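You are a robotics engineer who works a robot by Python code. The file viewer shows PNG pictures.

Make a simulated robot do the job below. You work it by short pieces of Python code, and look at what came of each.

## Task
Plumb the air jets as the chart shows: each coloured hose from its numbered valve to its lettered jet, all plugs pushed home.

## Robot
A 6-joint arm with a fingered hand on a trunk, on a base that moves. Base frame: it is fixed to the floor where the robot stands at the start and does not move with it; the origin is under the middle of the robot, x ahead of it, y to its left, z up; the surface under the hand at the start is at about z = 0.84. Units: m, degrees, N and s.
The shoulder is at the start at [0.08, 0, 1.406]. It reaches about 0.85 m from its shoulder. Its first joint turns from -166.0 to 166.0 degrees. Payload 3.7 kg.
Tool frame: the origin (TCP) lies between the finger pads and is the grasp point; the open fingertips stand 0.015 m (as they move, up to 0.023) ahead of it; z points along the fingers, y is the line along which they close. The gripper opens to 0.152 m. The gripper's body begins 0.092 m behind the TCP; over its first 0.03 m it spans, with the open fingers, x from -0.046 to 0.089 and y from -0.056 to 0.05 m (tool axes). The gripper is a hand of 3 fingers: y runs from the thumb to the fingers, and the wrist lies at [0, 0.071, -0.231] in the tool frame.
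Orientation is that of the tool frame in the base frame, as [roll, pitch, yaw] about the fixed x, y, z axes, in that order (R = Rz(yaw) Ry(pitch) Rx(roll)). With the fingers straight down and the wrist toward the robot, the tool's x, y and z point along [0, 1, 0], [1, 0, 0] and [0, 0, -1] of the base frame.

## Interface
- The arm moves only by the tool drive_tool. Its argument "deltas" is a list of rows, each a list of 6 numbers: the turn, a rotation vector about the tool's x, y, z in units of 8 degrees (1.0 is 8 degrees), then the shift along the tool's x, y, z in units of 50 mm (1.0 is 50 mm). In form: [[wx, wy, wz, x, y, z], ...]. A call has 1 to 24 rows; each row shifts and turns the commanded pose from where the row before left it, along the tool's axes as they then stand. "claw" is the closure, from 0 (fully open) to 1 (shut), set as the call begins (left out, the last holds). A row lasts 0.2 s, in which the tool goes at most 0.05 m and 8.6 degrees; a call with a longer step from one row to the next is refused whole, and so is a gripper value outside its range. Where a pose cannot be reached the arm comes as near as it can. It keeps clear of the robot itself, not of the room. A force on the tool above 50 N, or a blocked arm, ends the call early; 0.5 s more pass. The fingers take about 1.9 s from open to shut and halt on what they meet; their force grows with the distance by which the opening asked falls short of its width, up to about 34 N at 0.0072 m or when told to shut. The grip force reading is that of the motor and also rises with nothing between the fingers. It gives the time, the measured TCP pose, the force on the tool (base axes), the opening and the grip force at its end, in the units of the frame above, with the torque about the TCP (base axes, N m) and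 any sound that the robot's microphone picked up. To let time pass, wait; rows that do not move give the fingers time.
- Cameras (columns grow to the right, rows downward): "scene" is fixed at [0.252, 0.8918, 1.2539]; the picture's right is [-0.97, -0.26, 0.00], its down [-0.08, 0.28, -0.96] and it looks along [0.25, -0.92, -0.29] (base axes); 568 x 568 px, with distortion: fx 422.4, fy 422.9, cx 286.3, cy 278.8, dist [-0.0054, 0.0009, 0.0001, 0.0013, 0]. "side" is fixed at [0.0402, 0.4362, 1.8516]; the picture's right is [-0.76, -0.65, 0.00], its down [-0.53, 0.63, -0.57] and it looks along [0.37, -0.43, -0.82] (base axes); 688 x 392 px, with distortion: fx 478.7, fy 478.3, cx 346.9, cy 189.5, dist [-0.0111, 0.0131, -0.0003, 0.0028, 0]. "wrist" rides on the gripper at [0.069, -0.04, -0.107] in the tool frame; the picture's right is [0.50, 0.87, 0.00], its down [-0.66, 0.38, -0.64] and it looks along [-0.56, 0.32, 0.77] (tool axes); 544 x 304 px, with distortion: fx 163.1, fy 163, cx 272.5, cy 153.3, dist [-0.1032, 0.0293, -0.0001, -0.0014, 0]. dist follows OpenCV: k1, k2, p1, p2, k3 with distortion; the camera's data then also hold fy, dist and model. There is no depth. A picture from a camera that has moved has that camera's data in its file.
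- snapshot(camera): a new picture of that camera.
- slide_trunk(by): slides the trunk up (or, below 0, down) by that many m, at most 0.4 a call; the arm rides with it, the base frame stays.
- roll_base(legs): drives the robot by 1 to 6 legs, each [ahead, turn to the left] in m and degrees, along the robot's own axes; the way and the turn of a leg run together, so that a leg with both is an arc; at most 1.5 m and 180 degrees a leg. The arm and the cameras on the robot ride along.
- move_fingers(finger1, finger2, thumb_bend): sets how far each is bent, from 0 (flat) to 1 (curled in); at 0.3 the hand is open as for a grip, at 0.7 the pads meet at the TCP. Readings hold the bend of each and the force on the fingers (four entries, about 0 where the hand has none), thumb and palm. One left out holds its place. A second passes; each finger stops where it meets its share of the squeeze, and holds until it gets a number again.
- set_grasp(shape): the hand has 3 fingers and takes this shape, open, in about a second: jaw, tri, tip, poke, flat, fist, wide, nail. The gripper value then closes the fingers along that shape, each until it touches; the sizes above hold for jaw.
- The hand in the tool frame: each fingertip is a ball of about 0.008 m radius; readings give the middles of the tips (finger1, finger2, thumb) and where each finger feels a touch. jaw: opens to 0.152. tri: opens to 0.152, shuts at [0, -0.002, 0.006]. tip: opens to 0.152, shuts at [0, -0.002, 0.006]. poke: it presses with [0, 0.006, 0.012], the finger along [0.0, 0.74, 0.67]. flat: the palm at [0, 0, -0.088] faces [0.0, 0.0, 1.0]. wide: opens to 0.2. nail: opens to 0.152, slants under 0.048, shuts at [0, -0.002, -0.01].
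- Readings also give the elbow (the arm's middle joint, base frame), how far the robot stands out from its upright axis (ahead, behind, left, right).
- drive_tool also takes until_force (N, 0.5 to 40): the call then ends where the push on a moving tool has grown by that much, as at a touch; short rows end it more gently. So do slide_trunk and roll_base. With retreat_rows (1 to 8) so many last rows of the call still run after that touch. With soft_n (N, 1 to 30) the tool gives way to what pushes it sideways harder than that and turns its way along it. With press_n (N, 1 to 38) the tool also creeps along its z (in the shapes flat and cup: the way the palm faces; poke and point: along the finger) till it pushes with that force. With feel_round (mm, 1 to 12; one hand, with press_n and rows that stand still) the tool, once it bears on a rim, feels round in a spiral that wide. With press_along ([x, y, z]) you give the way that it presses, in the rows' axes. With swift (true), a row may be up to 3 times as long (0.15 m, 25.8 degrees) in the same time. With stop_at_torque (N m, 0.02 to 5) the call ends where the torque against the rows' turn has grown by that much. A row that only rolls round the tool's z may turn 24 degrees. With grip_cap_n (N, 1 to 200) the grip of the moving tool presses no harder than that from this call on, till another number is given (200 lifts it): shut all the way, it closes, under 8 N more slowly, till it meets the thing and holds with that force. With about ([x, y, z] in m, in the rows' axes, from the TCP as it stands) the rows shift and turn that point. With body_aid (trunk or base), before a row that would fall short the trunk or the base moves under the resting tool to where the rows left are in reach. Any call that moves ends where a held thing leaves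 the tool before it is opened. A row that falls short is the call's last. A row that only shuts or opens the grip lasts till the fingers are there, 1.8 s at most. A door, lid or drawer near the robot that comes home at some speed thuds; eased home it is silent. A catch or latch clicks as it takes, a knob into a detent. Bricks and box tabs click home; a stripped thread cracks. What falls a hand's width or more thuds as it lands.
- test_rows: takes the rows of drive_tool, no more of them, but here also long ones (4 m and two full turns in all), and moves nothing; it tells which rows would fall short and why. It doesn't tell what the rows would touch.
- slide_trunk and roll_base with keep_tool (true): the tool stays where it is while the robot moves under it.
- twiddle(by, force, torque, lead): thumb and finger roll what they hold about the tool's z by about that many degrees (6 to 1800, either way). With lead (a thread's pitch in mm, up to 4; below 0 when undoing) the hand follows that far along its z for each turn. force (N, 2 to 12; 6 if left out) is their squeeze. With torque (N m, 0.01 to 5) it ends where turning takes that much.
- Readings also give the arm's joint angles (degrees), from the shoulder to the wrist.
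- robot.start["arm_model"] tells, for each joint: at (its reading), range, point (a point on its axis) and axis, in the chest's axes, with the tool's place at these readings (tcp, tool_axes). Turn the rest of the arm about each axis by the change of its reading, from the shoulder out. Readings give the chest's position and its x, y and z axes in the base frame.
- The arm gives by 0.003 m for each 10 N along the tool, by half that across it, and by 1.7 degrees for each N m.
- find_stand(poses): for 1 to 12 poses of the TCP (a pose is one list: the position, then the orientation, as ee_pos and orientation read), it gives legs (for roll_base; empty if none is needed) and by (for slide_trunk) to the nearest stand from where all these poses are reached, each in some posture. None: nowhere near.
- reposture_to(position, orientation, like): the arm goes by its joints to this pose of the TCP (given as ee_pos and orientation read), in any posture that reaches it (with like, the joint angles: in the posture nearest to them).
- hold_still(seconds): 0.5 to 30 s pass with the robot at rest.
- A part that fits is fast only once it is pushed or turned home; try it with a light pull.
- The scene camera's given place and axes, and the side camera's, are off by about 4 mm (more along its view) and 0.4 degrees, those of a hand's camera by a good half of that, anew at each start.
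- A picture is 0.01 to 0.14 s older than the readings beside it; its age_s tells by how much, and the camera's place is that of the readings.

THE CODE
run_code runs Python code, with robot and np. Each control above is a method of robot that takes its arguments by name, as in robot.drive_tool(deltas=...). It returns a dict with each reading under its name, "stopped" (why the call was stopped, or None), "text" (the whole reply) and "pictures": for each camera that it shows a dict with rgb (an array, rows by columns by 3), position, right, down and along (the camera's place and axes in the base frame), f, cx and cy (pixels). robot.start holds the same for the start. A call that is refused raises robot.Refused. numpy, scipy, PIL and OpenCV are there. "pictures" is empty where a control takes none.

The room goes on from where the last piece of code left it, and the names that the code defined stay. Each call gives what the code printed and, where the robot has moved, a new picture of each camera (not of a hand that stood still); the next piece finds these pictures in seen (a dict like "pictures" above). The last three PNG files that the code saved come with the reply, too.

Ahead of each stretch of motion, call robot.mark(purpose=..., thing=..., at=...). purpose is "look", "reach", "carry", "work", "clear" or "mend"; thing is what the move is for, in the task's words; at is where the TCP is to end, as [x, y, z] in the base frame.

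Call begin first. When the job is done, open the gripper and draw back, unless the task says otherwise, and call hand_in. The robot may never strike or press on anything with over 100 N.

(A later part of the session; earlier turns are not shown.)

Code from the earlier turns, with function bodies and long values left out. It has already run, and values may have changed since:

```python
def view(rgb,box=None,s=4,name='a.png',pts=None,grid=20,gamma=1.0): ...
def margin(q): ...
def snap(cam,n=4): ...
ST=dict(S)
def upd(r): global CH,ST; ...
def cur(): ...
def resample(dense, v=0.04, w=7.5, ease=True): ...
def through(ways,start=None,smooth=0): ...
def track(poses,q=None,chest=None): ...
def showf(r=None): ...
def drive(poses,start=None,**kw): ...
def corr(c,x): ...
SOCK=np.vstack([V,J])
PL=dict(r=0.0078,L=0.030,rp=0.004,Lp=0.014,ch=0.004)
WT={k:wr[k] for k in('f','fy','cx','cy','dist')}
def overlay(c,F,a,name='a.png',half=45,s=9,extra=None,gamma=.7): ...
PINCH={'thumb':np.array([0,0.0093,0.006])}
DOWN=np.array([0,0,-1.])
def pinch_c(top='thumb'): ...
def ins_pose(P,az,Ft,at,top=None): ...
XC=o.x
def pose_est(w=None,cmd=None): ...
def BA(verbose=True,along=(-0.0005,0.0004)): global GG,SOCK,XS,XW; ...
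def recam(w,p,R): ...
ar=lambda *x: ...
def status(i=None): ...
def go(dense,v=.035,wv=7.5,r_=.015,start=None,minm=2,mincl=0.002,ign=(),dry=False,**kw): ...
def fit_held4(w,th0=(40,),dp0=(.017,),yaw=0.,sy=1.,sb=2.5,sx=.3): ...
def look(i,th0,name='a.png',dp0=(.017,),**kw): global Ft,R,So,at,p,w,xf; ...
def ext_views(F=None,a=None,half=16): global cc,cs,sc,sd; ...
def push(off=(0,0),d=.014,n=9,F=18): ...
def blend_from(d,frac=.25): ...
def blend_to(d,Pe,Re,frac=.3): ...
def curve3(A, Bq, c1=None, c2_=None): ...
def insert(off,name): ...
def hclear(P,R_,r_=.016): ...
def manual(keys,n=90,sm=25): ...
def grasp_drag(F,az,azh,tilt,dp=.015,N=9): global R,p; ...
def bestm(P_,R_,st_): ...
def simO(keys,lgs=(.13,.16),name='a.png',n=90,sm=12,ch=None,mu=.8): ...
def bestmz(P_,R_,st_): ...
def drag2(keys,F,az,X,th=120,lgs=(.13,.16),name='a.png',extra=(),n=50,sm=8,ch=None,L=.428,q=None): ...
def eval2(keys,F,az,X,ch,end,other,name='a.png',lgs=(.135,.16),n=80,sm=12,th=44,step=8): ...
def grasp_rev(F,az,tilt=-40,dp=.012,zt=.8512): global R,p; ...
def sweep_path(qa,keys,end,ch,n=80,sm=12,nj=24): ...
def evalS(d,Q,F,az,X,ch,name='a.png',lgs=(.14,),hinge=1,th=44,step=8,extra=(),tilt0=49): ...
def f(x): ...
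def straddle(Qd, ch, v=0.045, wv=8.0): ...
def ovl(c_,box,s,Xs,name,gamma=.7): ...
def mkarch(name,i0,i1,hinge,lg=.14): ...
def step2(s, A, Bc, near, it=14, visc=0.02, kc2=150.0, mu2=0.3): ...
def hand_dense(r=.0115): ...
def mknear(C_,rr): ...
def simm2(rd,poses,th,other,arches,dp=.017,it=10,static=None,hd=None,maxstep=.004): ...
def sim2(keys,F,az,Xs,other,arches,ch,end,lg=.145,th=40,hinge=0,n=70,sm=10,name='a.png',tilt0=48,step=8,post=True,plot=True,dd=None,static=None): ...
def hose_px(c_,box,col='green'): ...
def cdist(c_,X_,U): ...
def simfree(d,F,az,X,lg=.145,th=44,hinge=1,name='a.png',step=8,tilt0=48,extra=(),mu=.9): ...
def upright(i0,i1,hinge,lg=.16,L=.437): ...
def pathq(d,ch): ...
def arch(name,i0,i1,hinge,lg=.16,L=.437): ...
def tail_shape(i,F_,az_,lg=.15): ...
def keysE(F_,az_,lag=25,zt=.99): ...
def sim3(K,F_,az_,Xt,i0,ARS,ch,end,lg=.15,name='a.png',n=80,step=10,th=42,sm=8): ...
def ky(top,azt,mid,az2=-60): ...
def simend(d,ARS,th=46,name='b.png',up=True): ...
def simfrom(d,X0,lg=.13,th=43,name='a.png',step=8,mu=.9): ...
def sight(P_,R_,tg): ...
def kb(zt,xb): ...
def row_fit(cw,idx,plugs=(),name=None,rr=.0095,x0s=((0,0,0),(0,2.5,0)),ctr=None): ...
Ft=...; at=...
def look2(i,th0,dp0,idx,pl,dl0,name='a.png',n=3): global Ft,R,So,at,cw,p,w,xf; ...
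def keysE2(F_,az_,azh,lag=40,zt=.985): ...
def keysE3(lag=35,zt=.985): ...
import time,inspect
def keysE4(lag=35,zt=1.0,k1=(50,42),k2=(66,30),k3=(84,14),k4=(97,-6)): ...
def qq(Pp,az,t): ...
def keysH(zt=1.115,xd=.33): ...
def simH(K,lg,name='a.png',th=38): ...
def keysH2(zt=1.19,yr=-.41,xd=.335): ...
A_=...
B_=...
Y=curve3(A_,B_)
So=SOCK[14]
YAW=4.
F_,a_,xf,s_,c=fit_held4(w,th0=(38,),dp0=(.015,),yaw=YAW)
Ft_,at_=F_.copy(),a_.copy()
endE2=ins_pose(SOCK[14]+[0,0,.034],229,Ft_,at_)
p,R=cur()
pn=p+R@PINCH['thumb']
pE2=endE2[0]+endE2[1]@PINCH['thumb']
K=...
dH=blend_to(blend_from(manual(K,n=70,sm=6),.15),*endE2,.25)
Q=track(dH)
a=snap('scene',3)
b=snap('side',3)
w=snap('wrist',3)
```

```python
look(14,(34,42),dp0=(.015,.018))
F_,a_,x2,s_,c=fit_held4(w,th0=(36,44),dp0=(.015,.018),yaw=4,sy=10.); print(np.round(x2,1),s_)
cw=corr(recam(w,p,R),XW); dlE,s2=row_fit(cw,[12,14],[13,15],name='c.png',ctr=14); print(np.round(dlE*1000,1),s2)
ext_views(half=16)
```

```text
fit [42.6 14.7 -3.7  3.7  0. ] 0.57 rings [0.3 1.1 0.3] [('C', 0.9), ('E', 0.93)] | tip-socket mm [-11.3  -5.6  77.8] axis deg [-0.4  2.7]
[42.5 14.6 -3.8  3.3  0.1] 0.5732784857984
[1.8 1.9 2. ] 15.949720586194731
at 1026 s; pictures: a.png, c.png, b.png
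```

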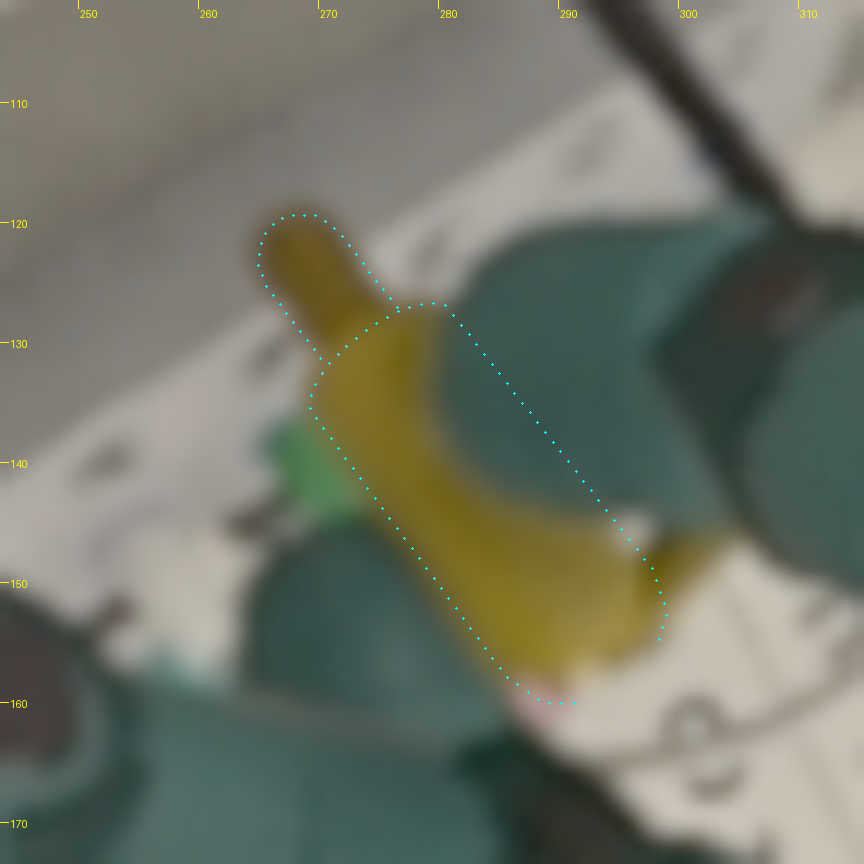

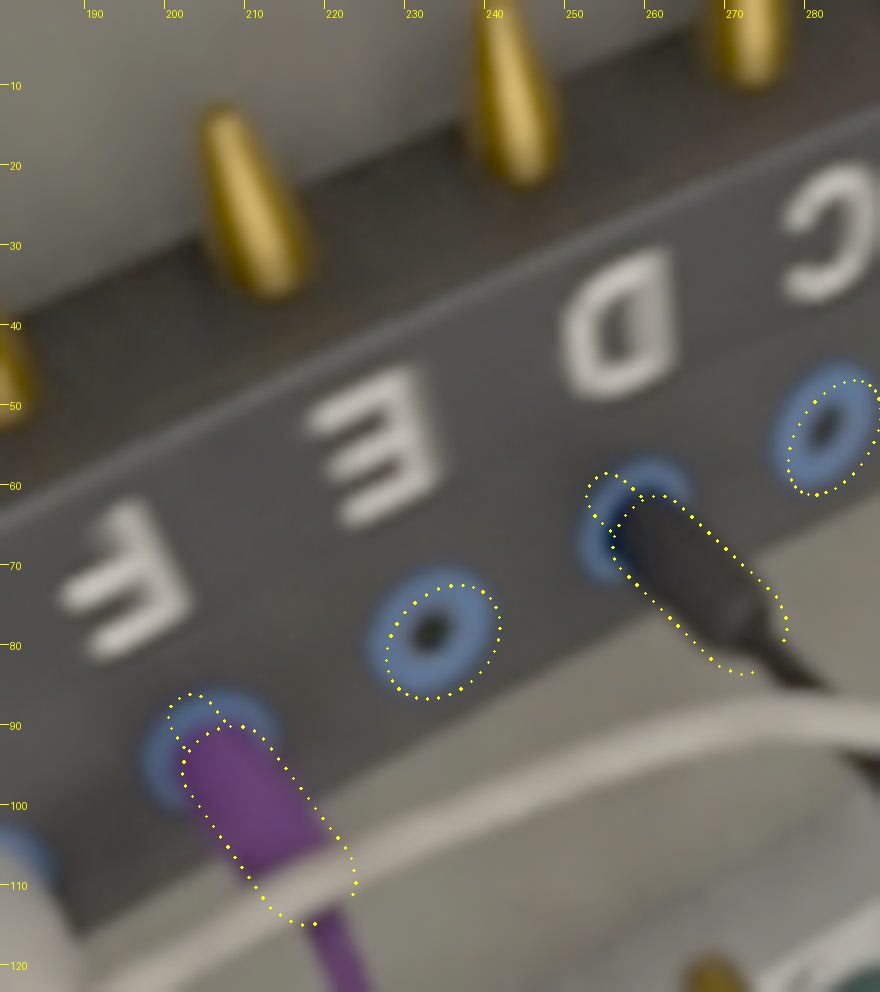

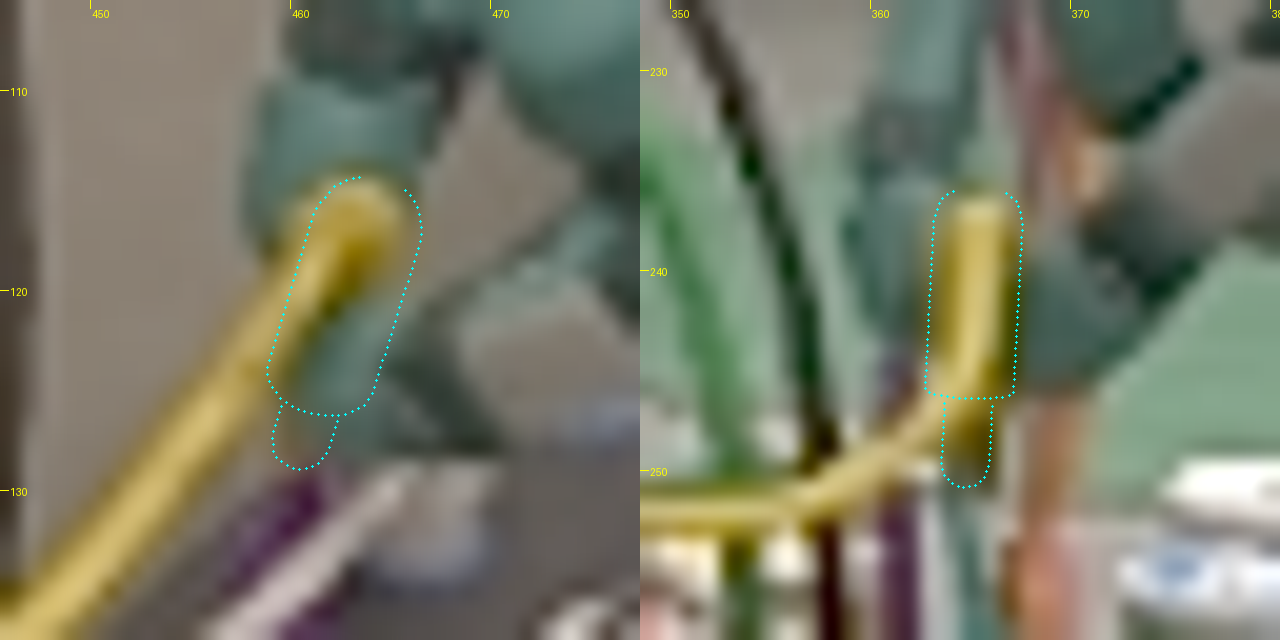

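```python
SoE=So.copy()
Pa,Ra=ins_pose(SoE+[0.003,0,.062],229,Ft,at); Pb,Rb=ins_pose(SoE+[0,0,.026],229,Ft,at)
p,R=cur(); ps=resample(through([(Pa,Ra),(Pb,Rb)],smooth=3),.012,5)
print(len(ps),np.round(track(ps)[-1]))
r=drive(ps+[ps[-1]]); showf()
look(14,(40,48),dp0=(.014,.017)); ext_views()
view(w['rgb'],(180,40,400,200),s=5,name='c.png',gamma=.6)
```

```text
7 [  78.   32.   51.    3.  -80. -105.]
t 1028.4 stop None pos [0.3482, -0.3642, 0.9159] rpy [137.6, 3.7, 136.1] F [-0.6, -0.7, -0.1] w 0.0386 ff 9.0 q [78.1, 31.5, 0.0, 51.7, 3.3, -80.4, -105.2] chest [-0.0513, -0.0598, 1.4721]
bend [0.67, 0.68, 1.0] forces [8.5, 8.5, 0.0, 0.0, 0.0, 0.1] tips [[0.0125, 0.0072, 0.0062], [-0.0113, 0.0063, 0.006], [0.0007, 0.0286, -0.0411]] {'touch': [[0.0068, 0.0083, 0.0072], [-0.0066, 0.0073, 0.0064], None]}
fit [45.8 12.3 -4.   4.7  0. ] 0.44 rings [-0.3  1.2 -0.5] [('C', 0.86), ('E', 0.92)] | tip-socket mm [-1.3  0.1 13.9] axis deg [-3.1 -1.7]
at 1028 s; pictures: scene, wrist, side, a.png, b.png, c.png
```

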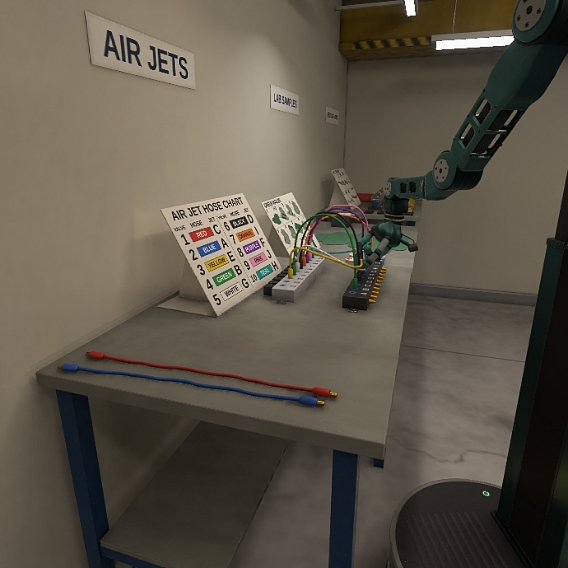

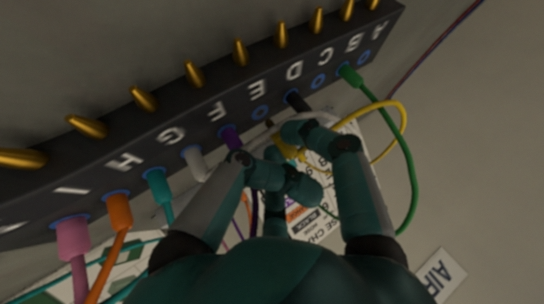

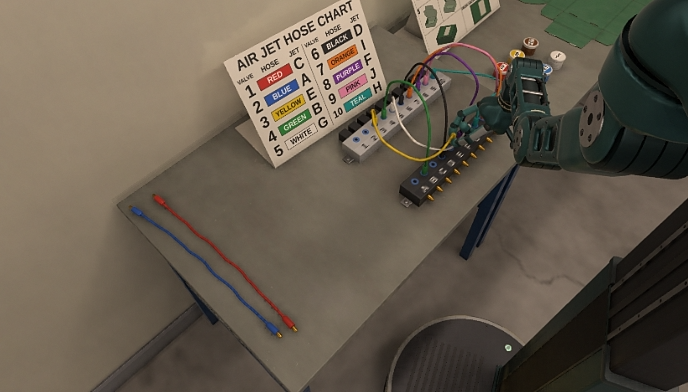

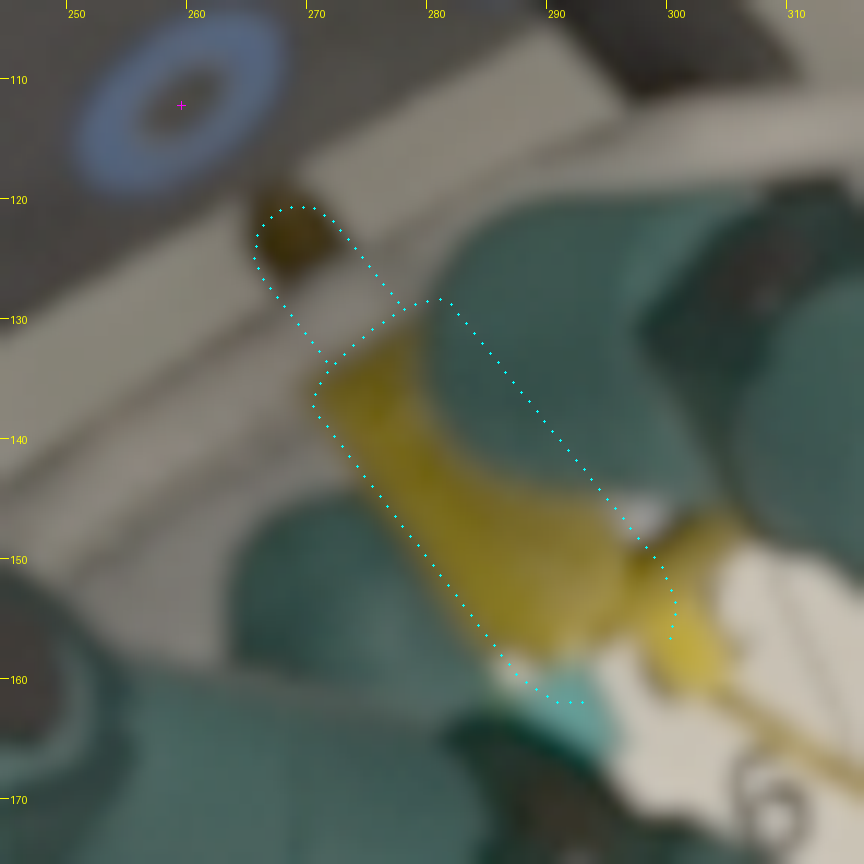

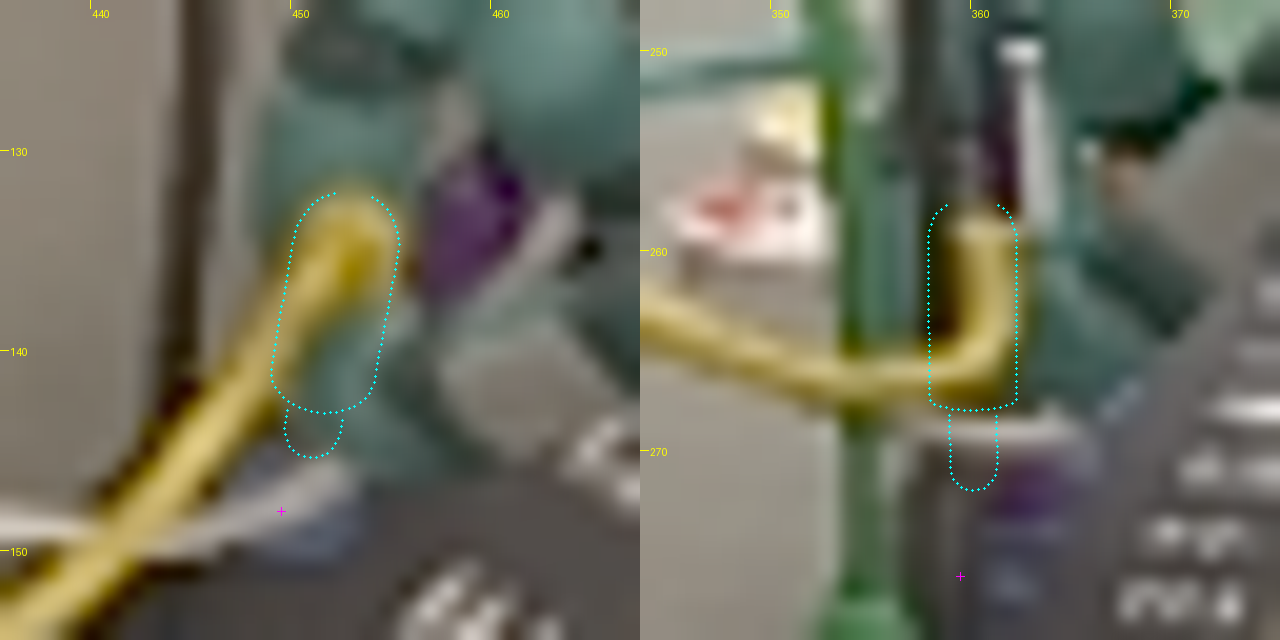

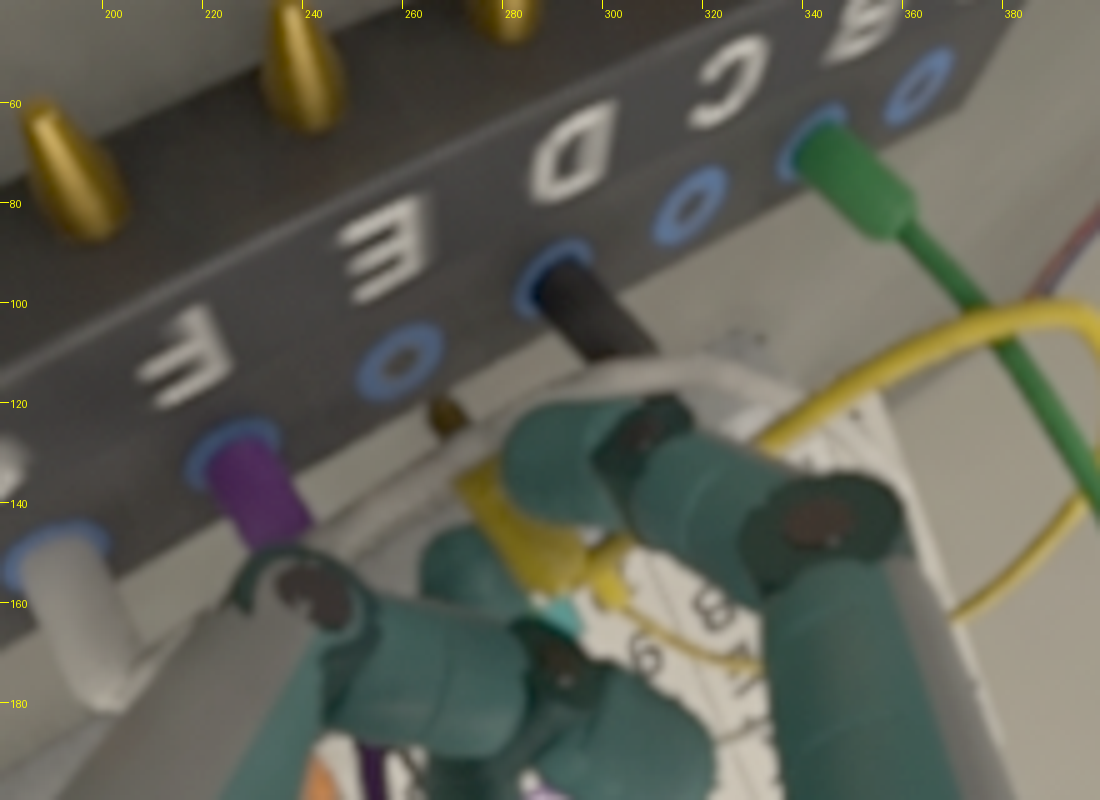

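```python
Ft,at=F_.copy(),a_.copy(); c=corr(WT,XW); c['rgb']=w['rgb']
tip=p+R@(Ft+at*PL['Lp']); print(np.round((tip-So)*1000,1),np.round(np.degrees((R@at)[:2]),1))
overlay(c,Ft,at,'a.png',half=36,s=12,gamma=.55); ext_views()
```

```text
[ 0.1  0.6 11.7] [ 0.1 -0.3]
at 1028 s; pictures: a.png, b.png
```

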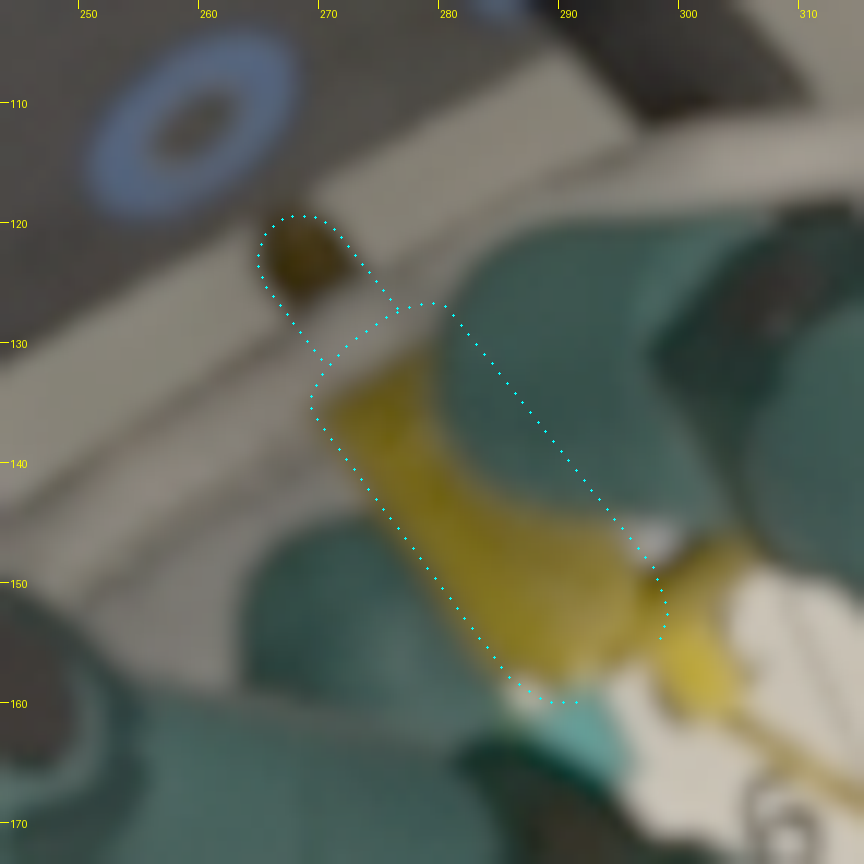

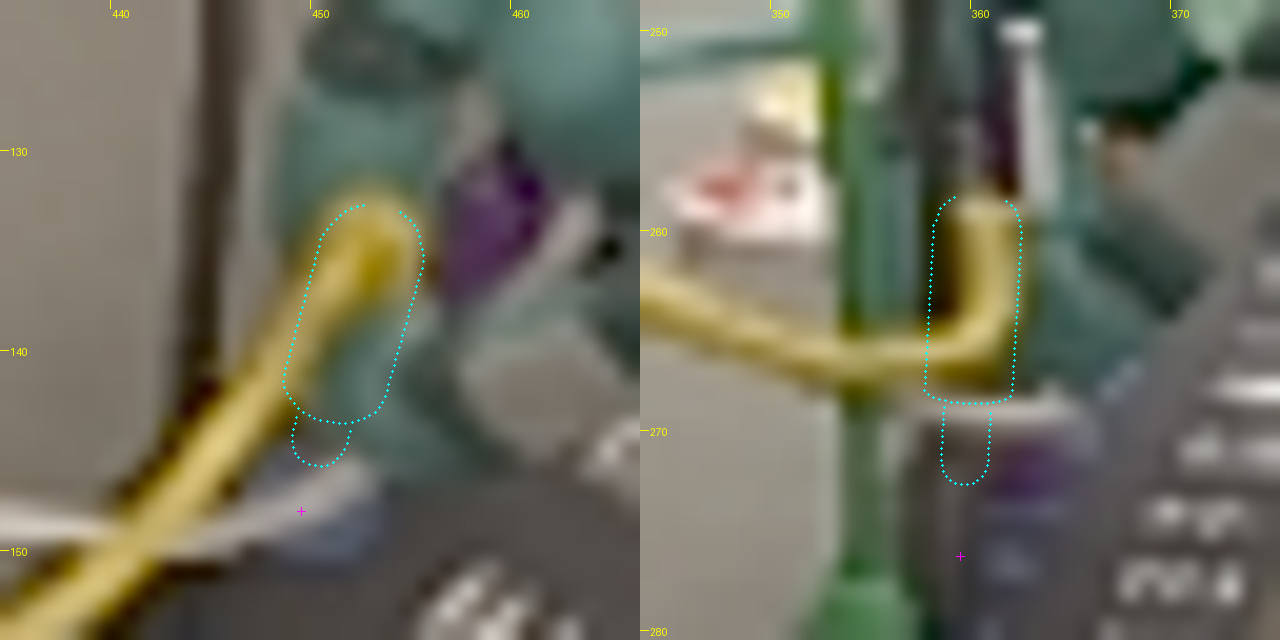

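```python
r=insert((.0001,.0006),'yellow plug into jet E'); print(r.get('heard'))
```

```text
t 1030.3 stop stopped in row 7: the force on the tool changed by as much as was asked; the commanded pose now lies on the row's line, as far along as the tool got F [0.0, -0.3, 1.6] T [-0.01, 0.01, -0.01] ff [8.5, 8.3, 0.0] heard None | front gap [-0.6 -0.4 10.6] touch [-2.7 -1.6 26. ] tipsx [ 12.5 -10.7]
t 1031.7 stop None F [-1.6, 1.2, 7.0] T [0.03, -0.05, 0.02] ff [10.1, 7.4, 0.1] heard None | front gap [ 0.1 -1.2  6.1] touch [-2.8 -3.3 21. ] tipsx [ 12.5 -11. ]
t 1032.6 stop None F [-1.3, 2.1, 6.4] T [0.04, -0.04, 0.03] ff [15.5, 12.9, 0.0] heard None | front gap [ 0.7 -0.9  5.9] touch [-1.6 -2.9 21.5] tipsx [ 11.7 -11.1]
t 1034.6 stop None F [-2.5, 3.3, 18.9] T [0.14, -0.06, 0.08] ff [16.1, 11.8, 0.0] heard None | front gap [-1.3 -1.1 -2.2] touch [-1.3  0.1 10.6] tipsx [ 11.7 -10.4]
bend [0.68, 0.69, 1.0] forces [16.1, 11.8, 0.0, 0.0, 0.0, 0.0] tips [[0.0117, 0.0069, 0.0053], [-0.0104, 0.006, 0.0035], [-0.0004, 0.03, -0.04]] {'touch': [[0.0071, 0.0094, 0.01], [-0.0049, 0.0087, 0.0113], None]}
None
at 1035 s; pictures: scene, wrist, side, a.png
```

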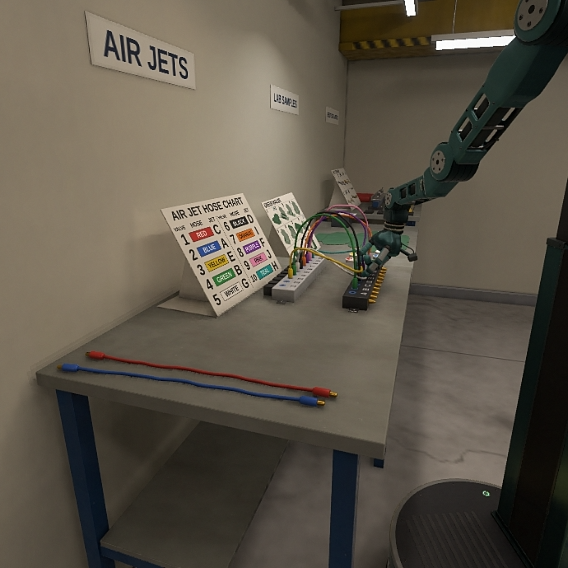

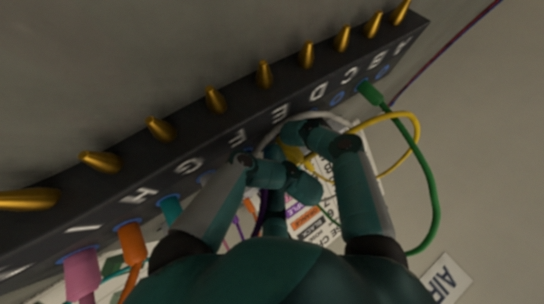

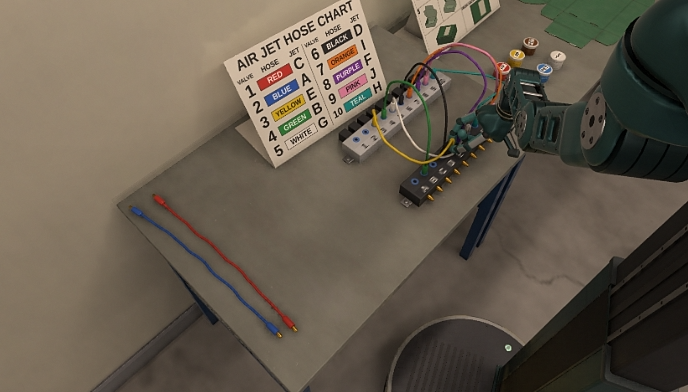

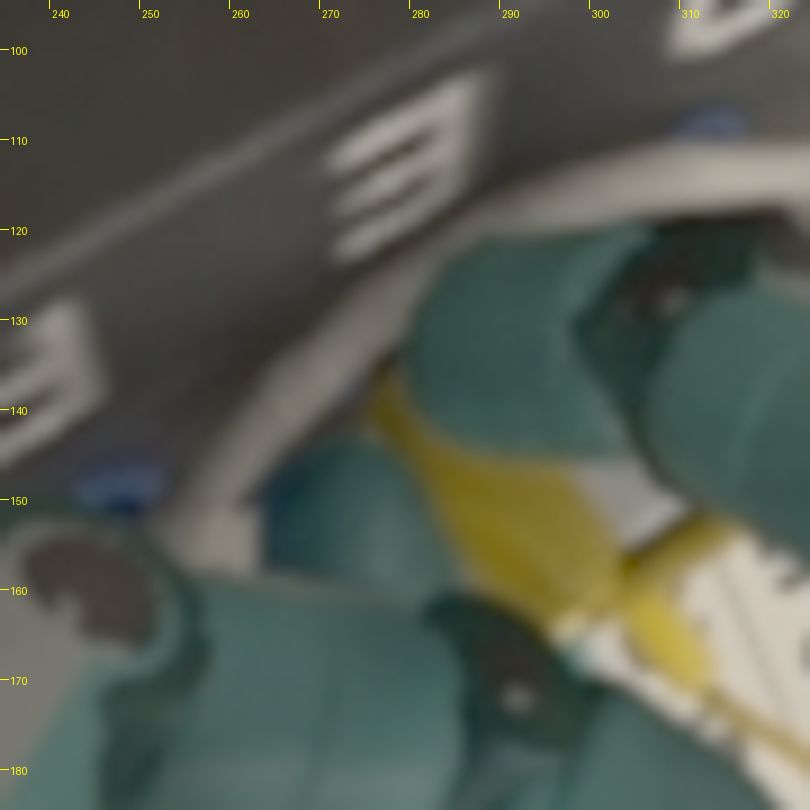

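```python
print(PL)
w=snap('wrist',6); p,R=pose_est(w)
F2,a2,x2,s_,c=fit_held4(w,th0=(40,48),dp0=(.007,.010),yaw=3,sy=5.); print(np.round(x2,1),s_, 'front-So',np.round((p+R@F2-So)*1000,1),np.round(np.degrees((R@a2)[:2]),1))
overlay(c,F2,a2,'a.png',half=36,s=12,gamma=.55); ext_views(So,DOWN)
view(w['rgb'],(200,60,400,200),s=6,name='c.png',gamma=.55)
```

```text
{'r': 0.0065, 'L': 0.03, 'rp': 0.0035, 'Lp': 0.0145, 'ch': 0.0045}
[31.  10.  -6.6  2.9  0.2] 0.36547970978753447 front-So [0.9 1.  5.3] [8.8 7.8]
at 1035 s; pictures: a.png, b.png, c.png
```

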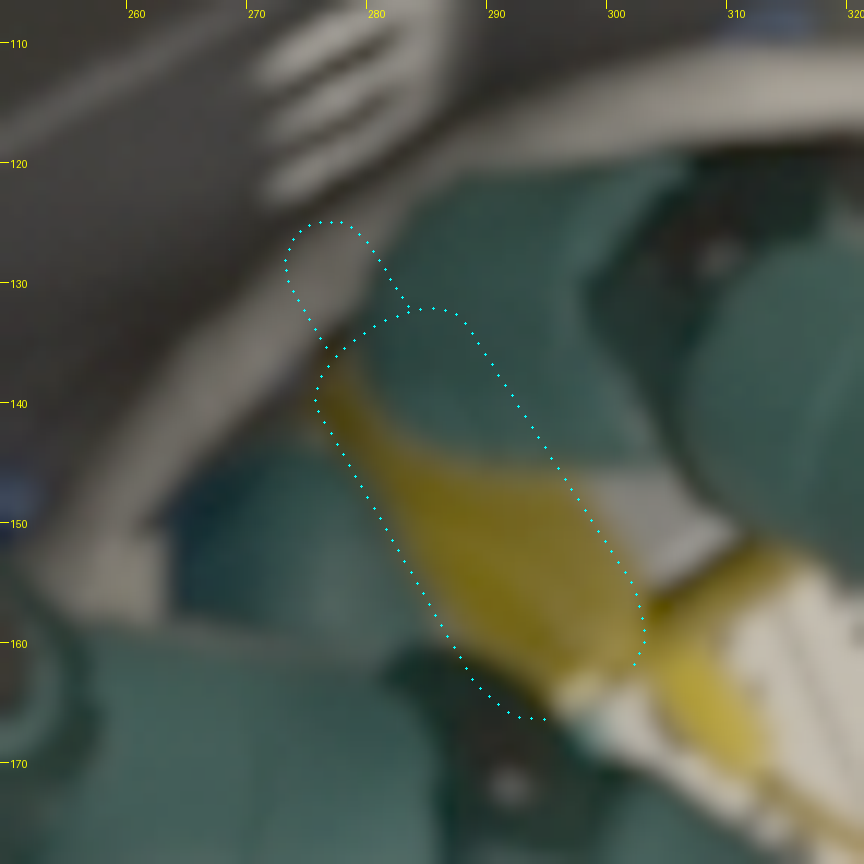

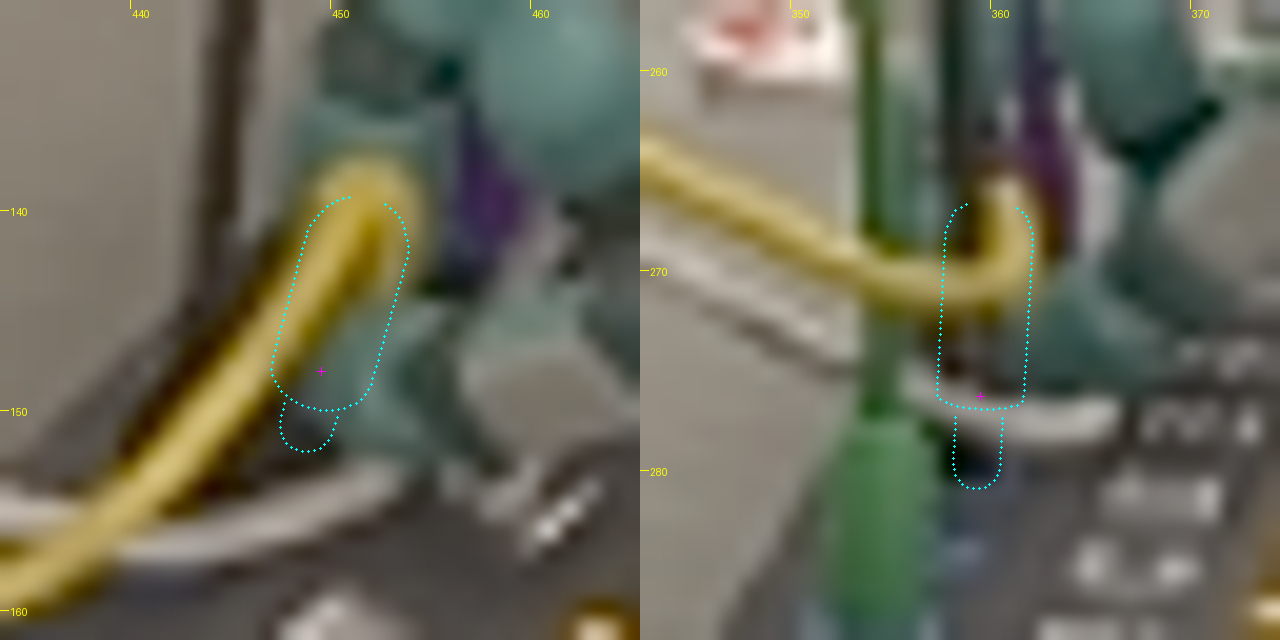

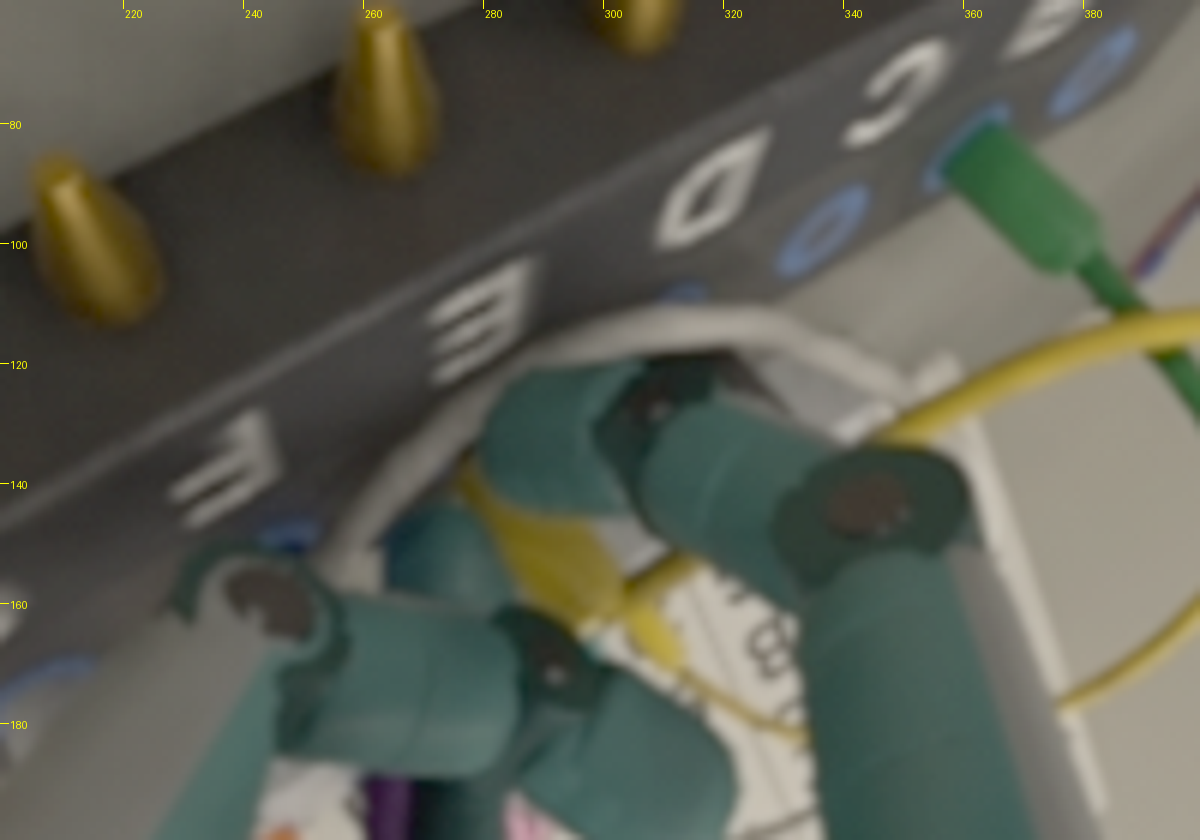

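```python
p,R=pose_est(); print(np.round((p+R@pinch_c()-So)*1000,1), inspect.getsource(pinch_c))
robot.mark(purpose='mend',thing='yellow plug in jet E: take it higher and push it home',at=[float(v) for v in p+[0,0,.012]])
r=upd(robot.drive_tool(deltas=[[0,0,0]+[float(v) for v in R.T@ar(0,0,.0027)/.05]]*2)); status()
r=upd(robot.move_fingers(finger1=.655,finger2=.655)); showf()
w=snap('wrist',6); p,R=pose_est(w); print(np.round((p+R@pinch_c()-So)*1000,1))
c=corr(WT,XW); c['rgb']=w['rgb']; overlay(c,R.T@(So+[0,0,.005]-p),R.T@DOWN,'a.png',half=36,s=12,gamma=.55); ext_views(So+[0,0,.005],DOWN)
```

```text
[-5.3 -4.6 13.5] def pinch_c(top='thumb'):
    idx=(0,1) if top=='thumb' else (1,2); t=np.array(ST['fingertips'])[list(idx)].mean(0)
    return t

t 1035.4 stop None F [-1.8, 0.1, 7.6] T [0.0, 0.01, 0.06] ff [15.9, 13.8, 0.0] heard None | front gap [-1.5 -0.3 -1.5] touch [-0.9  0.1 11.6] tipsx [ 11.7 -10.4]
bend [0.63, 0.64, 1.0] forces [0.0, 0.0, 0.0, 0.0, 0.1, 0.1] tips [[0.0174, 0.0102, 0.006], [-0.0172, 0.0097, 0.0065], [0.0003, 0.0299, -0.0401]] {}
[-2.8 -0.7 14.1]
at 1037 s; pictures: scene, wrist, side, a.png, b.png
```

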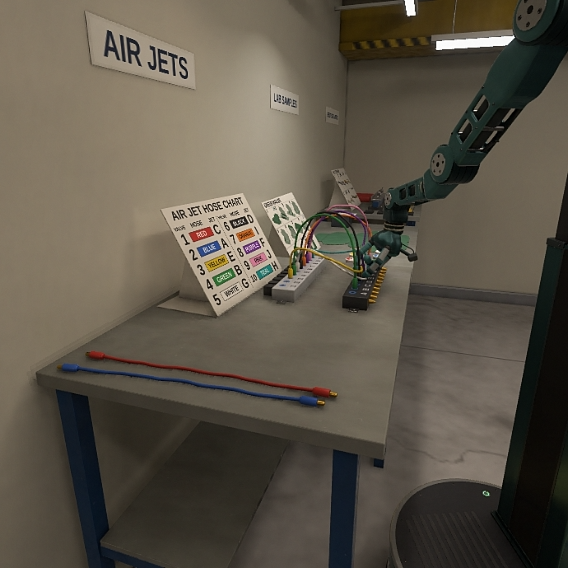

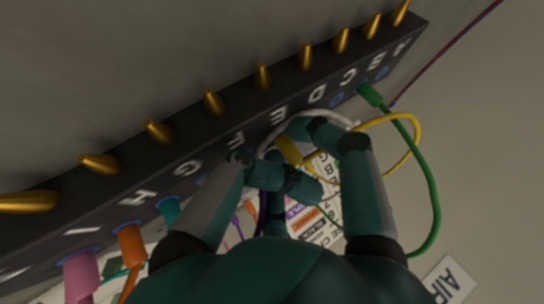

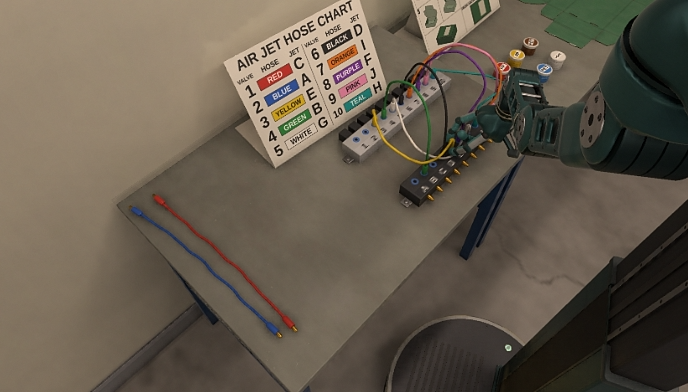

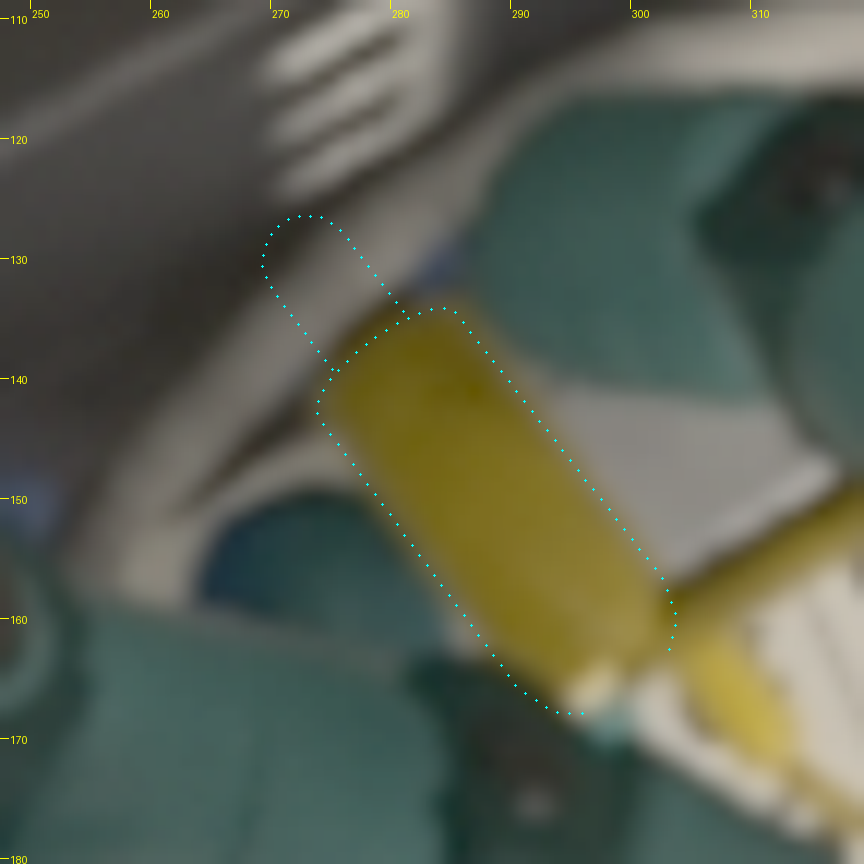

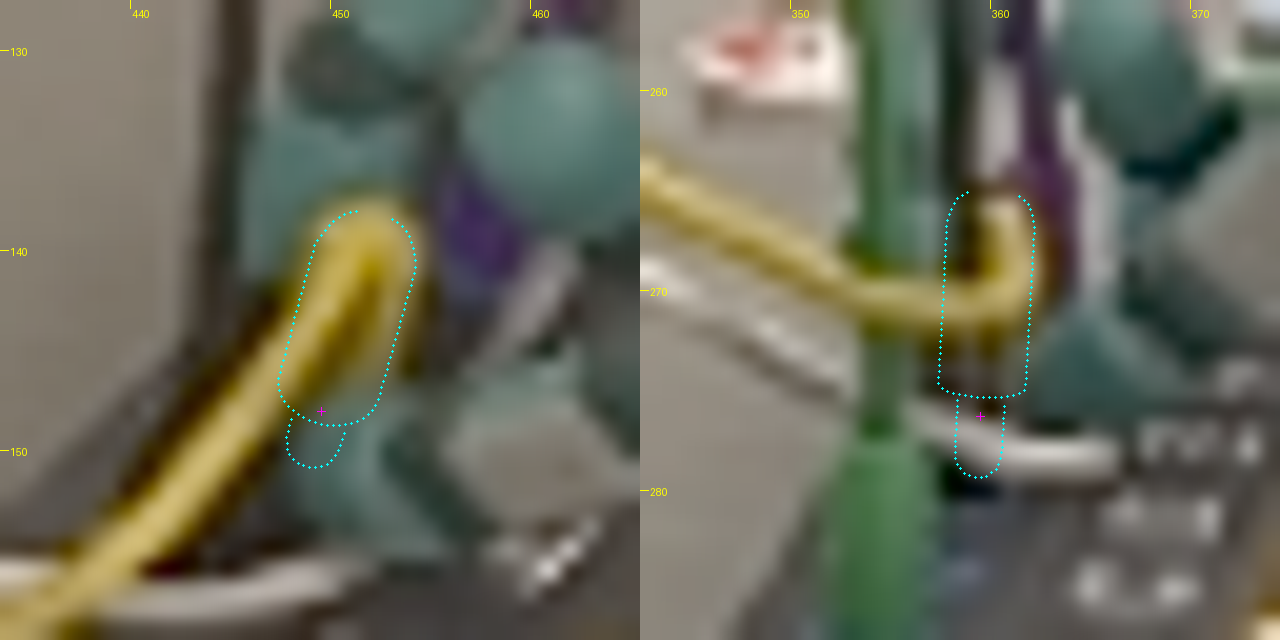

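```python
p,R=pose_est(); pc_=ar(.0005,.0067,.006); tgt=So+[-.0006,-.0007,.0225]; dv=tgt-(p+R@pc_); print(np.round(dv*1000,1))
r=upd(robot.drive_tool(deltas=[[0,0,0]+[float(v) for v in R.T@dv/2/.05]]*2+[[0]*6],until_force=4)); p,R=pose_est(); print(np.round((p+R@pc_-So)*1000,1),ST['force'])
r=upd(robot.move_fingers(finger1=1,finger2=1)); p,R=pose_est(); Ft=R.T@(So+[0,0,.0048]-p); status(); showf()
if min(ST['finger forces'][:2])>8:
    F=np.array(ST['force']); r=push(np.clip(-F[:2]*.0003,-.001,.001),.010,6,16); showf()
w=snap('wrist',6); view(w['rgb'],(235,95,325,185),s=9,name='a.png',grid=10,gamma=.55)
```

```text
[ 3.8  1.5 10.1]
[-0.5 -1.4 20.1] [-0.4, 1.1, -0.2]
t 1038.8 stop None F [3.3, -1.5, 0.2] T [-0.04, 0.0, -0.06] ff [13.7, 16.9, 0.1] heard None | front gap [0.  0.  4.8] touch [-1.   1.2 19.9] tipsx [17.1 -7.2]
bend [0.64, 0.72, 1.0] forces [13.7, 16.9, 0.1, 0.0, 0.0, 0.0] tips [[0.0171, 0.0103, 0.0066], [-0.0072, 0.0035, 0.0018], [0.0007, 0.0282, -0.0409]] {'touch': [[0.0115, 0.0084, 0.0057], [-0.0025, 0.0063, 0.0072], None]}
t 1040.6 stop None F [2.1, -0.1, 10.3] T [0.09, -0.06, -0.03] ff [14.2, 16.9, 0.0] heard snap | front gap [ 1.4 -0.3 -0.5] touch [-0.3  1.4 15.2] tipsx [17.3 -5.9]
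bend [0.64, 0.72, 1.0] forces [14.2, 16.9, 0.0, 0.0, 0.1, 0.0] tips [[0.0173, 0.0102, 0.0053], [-0.0059, 0.0039, 0.0008], [0.0007, 0.0282, -0.0409]] {'touch': [[0.0117, 0.0096, 0.0051], [-0.001, 0.0059, 0.0068], None], 'heard': 'snap'}
at 1041 s; pictures: scene, wrist, side, a.png
```

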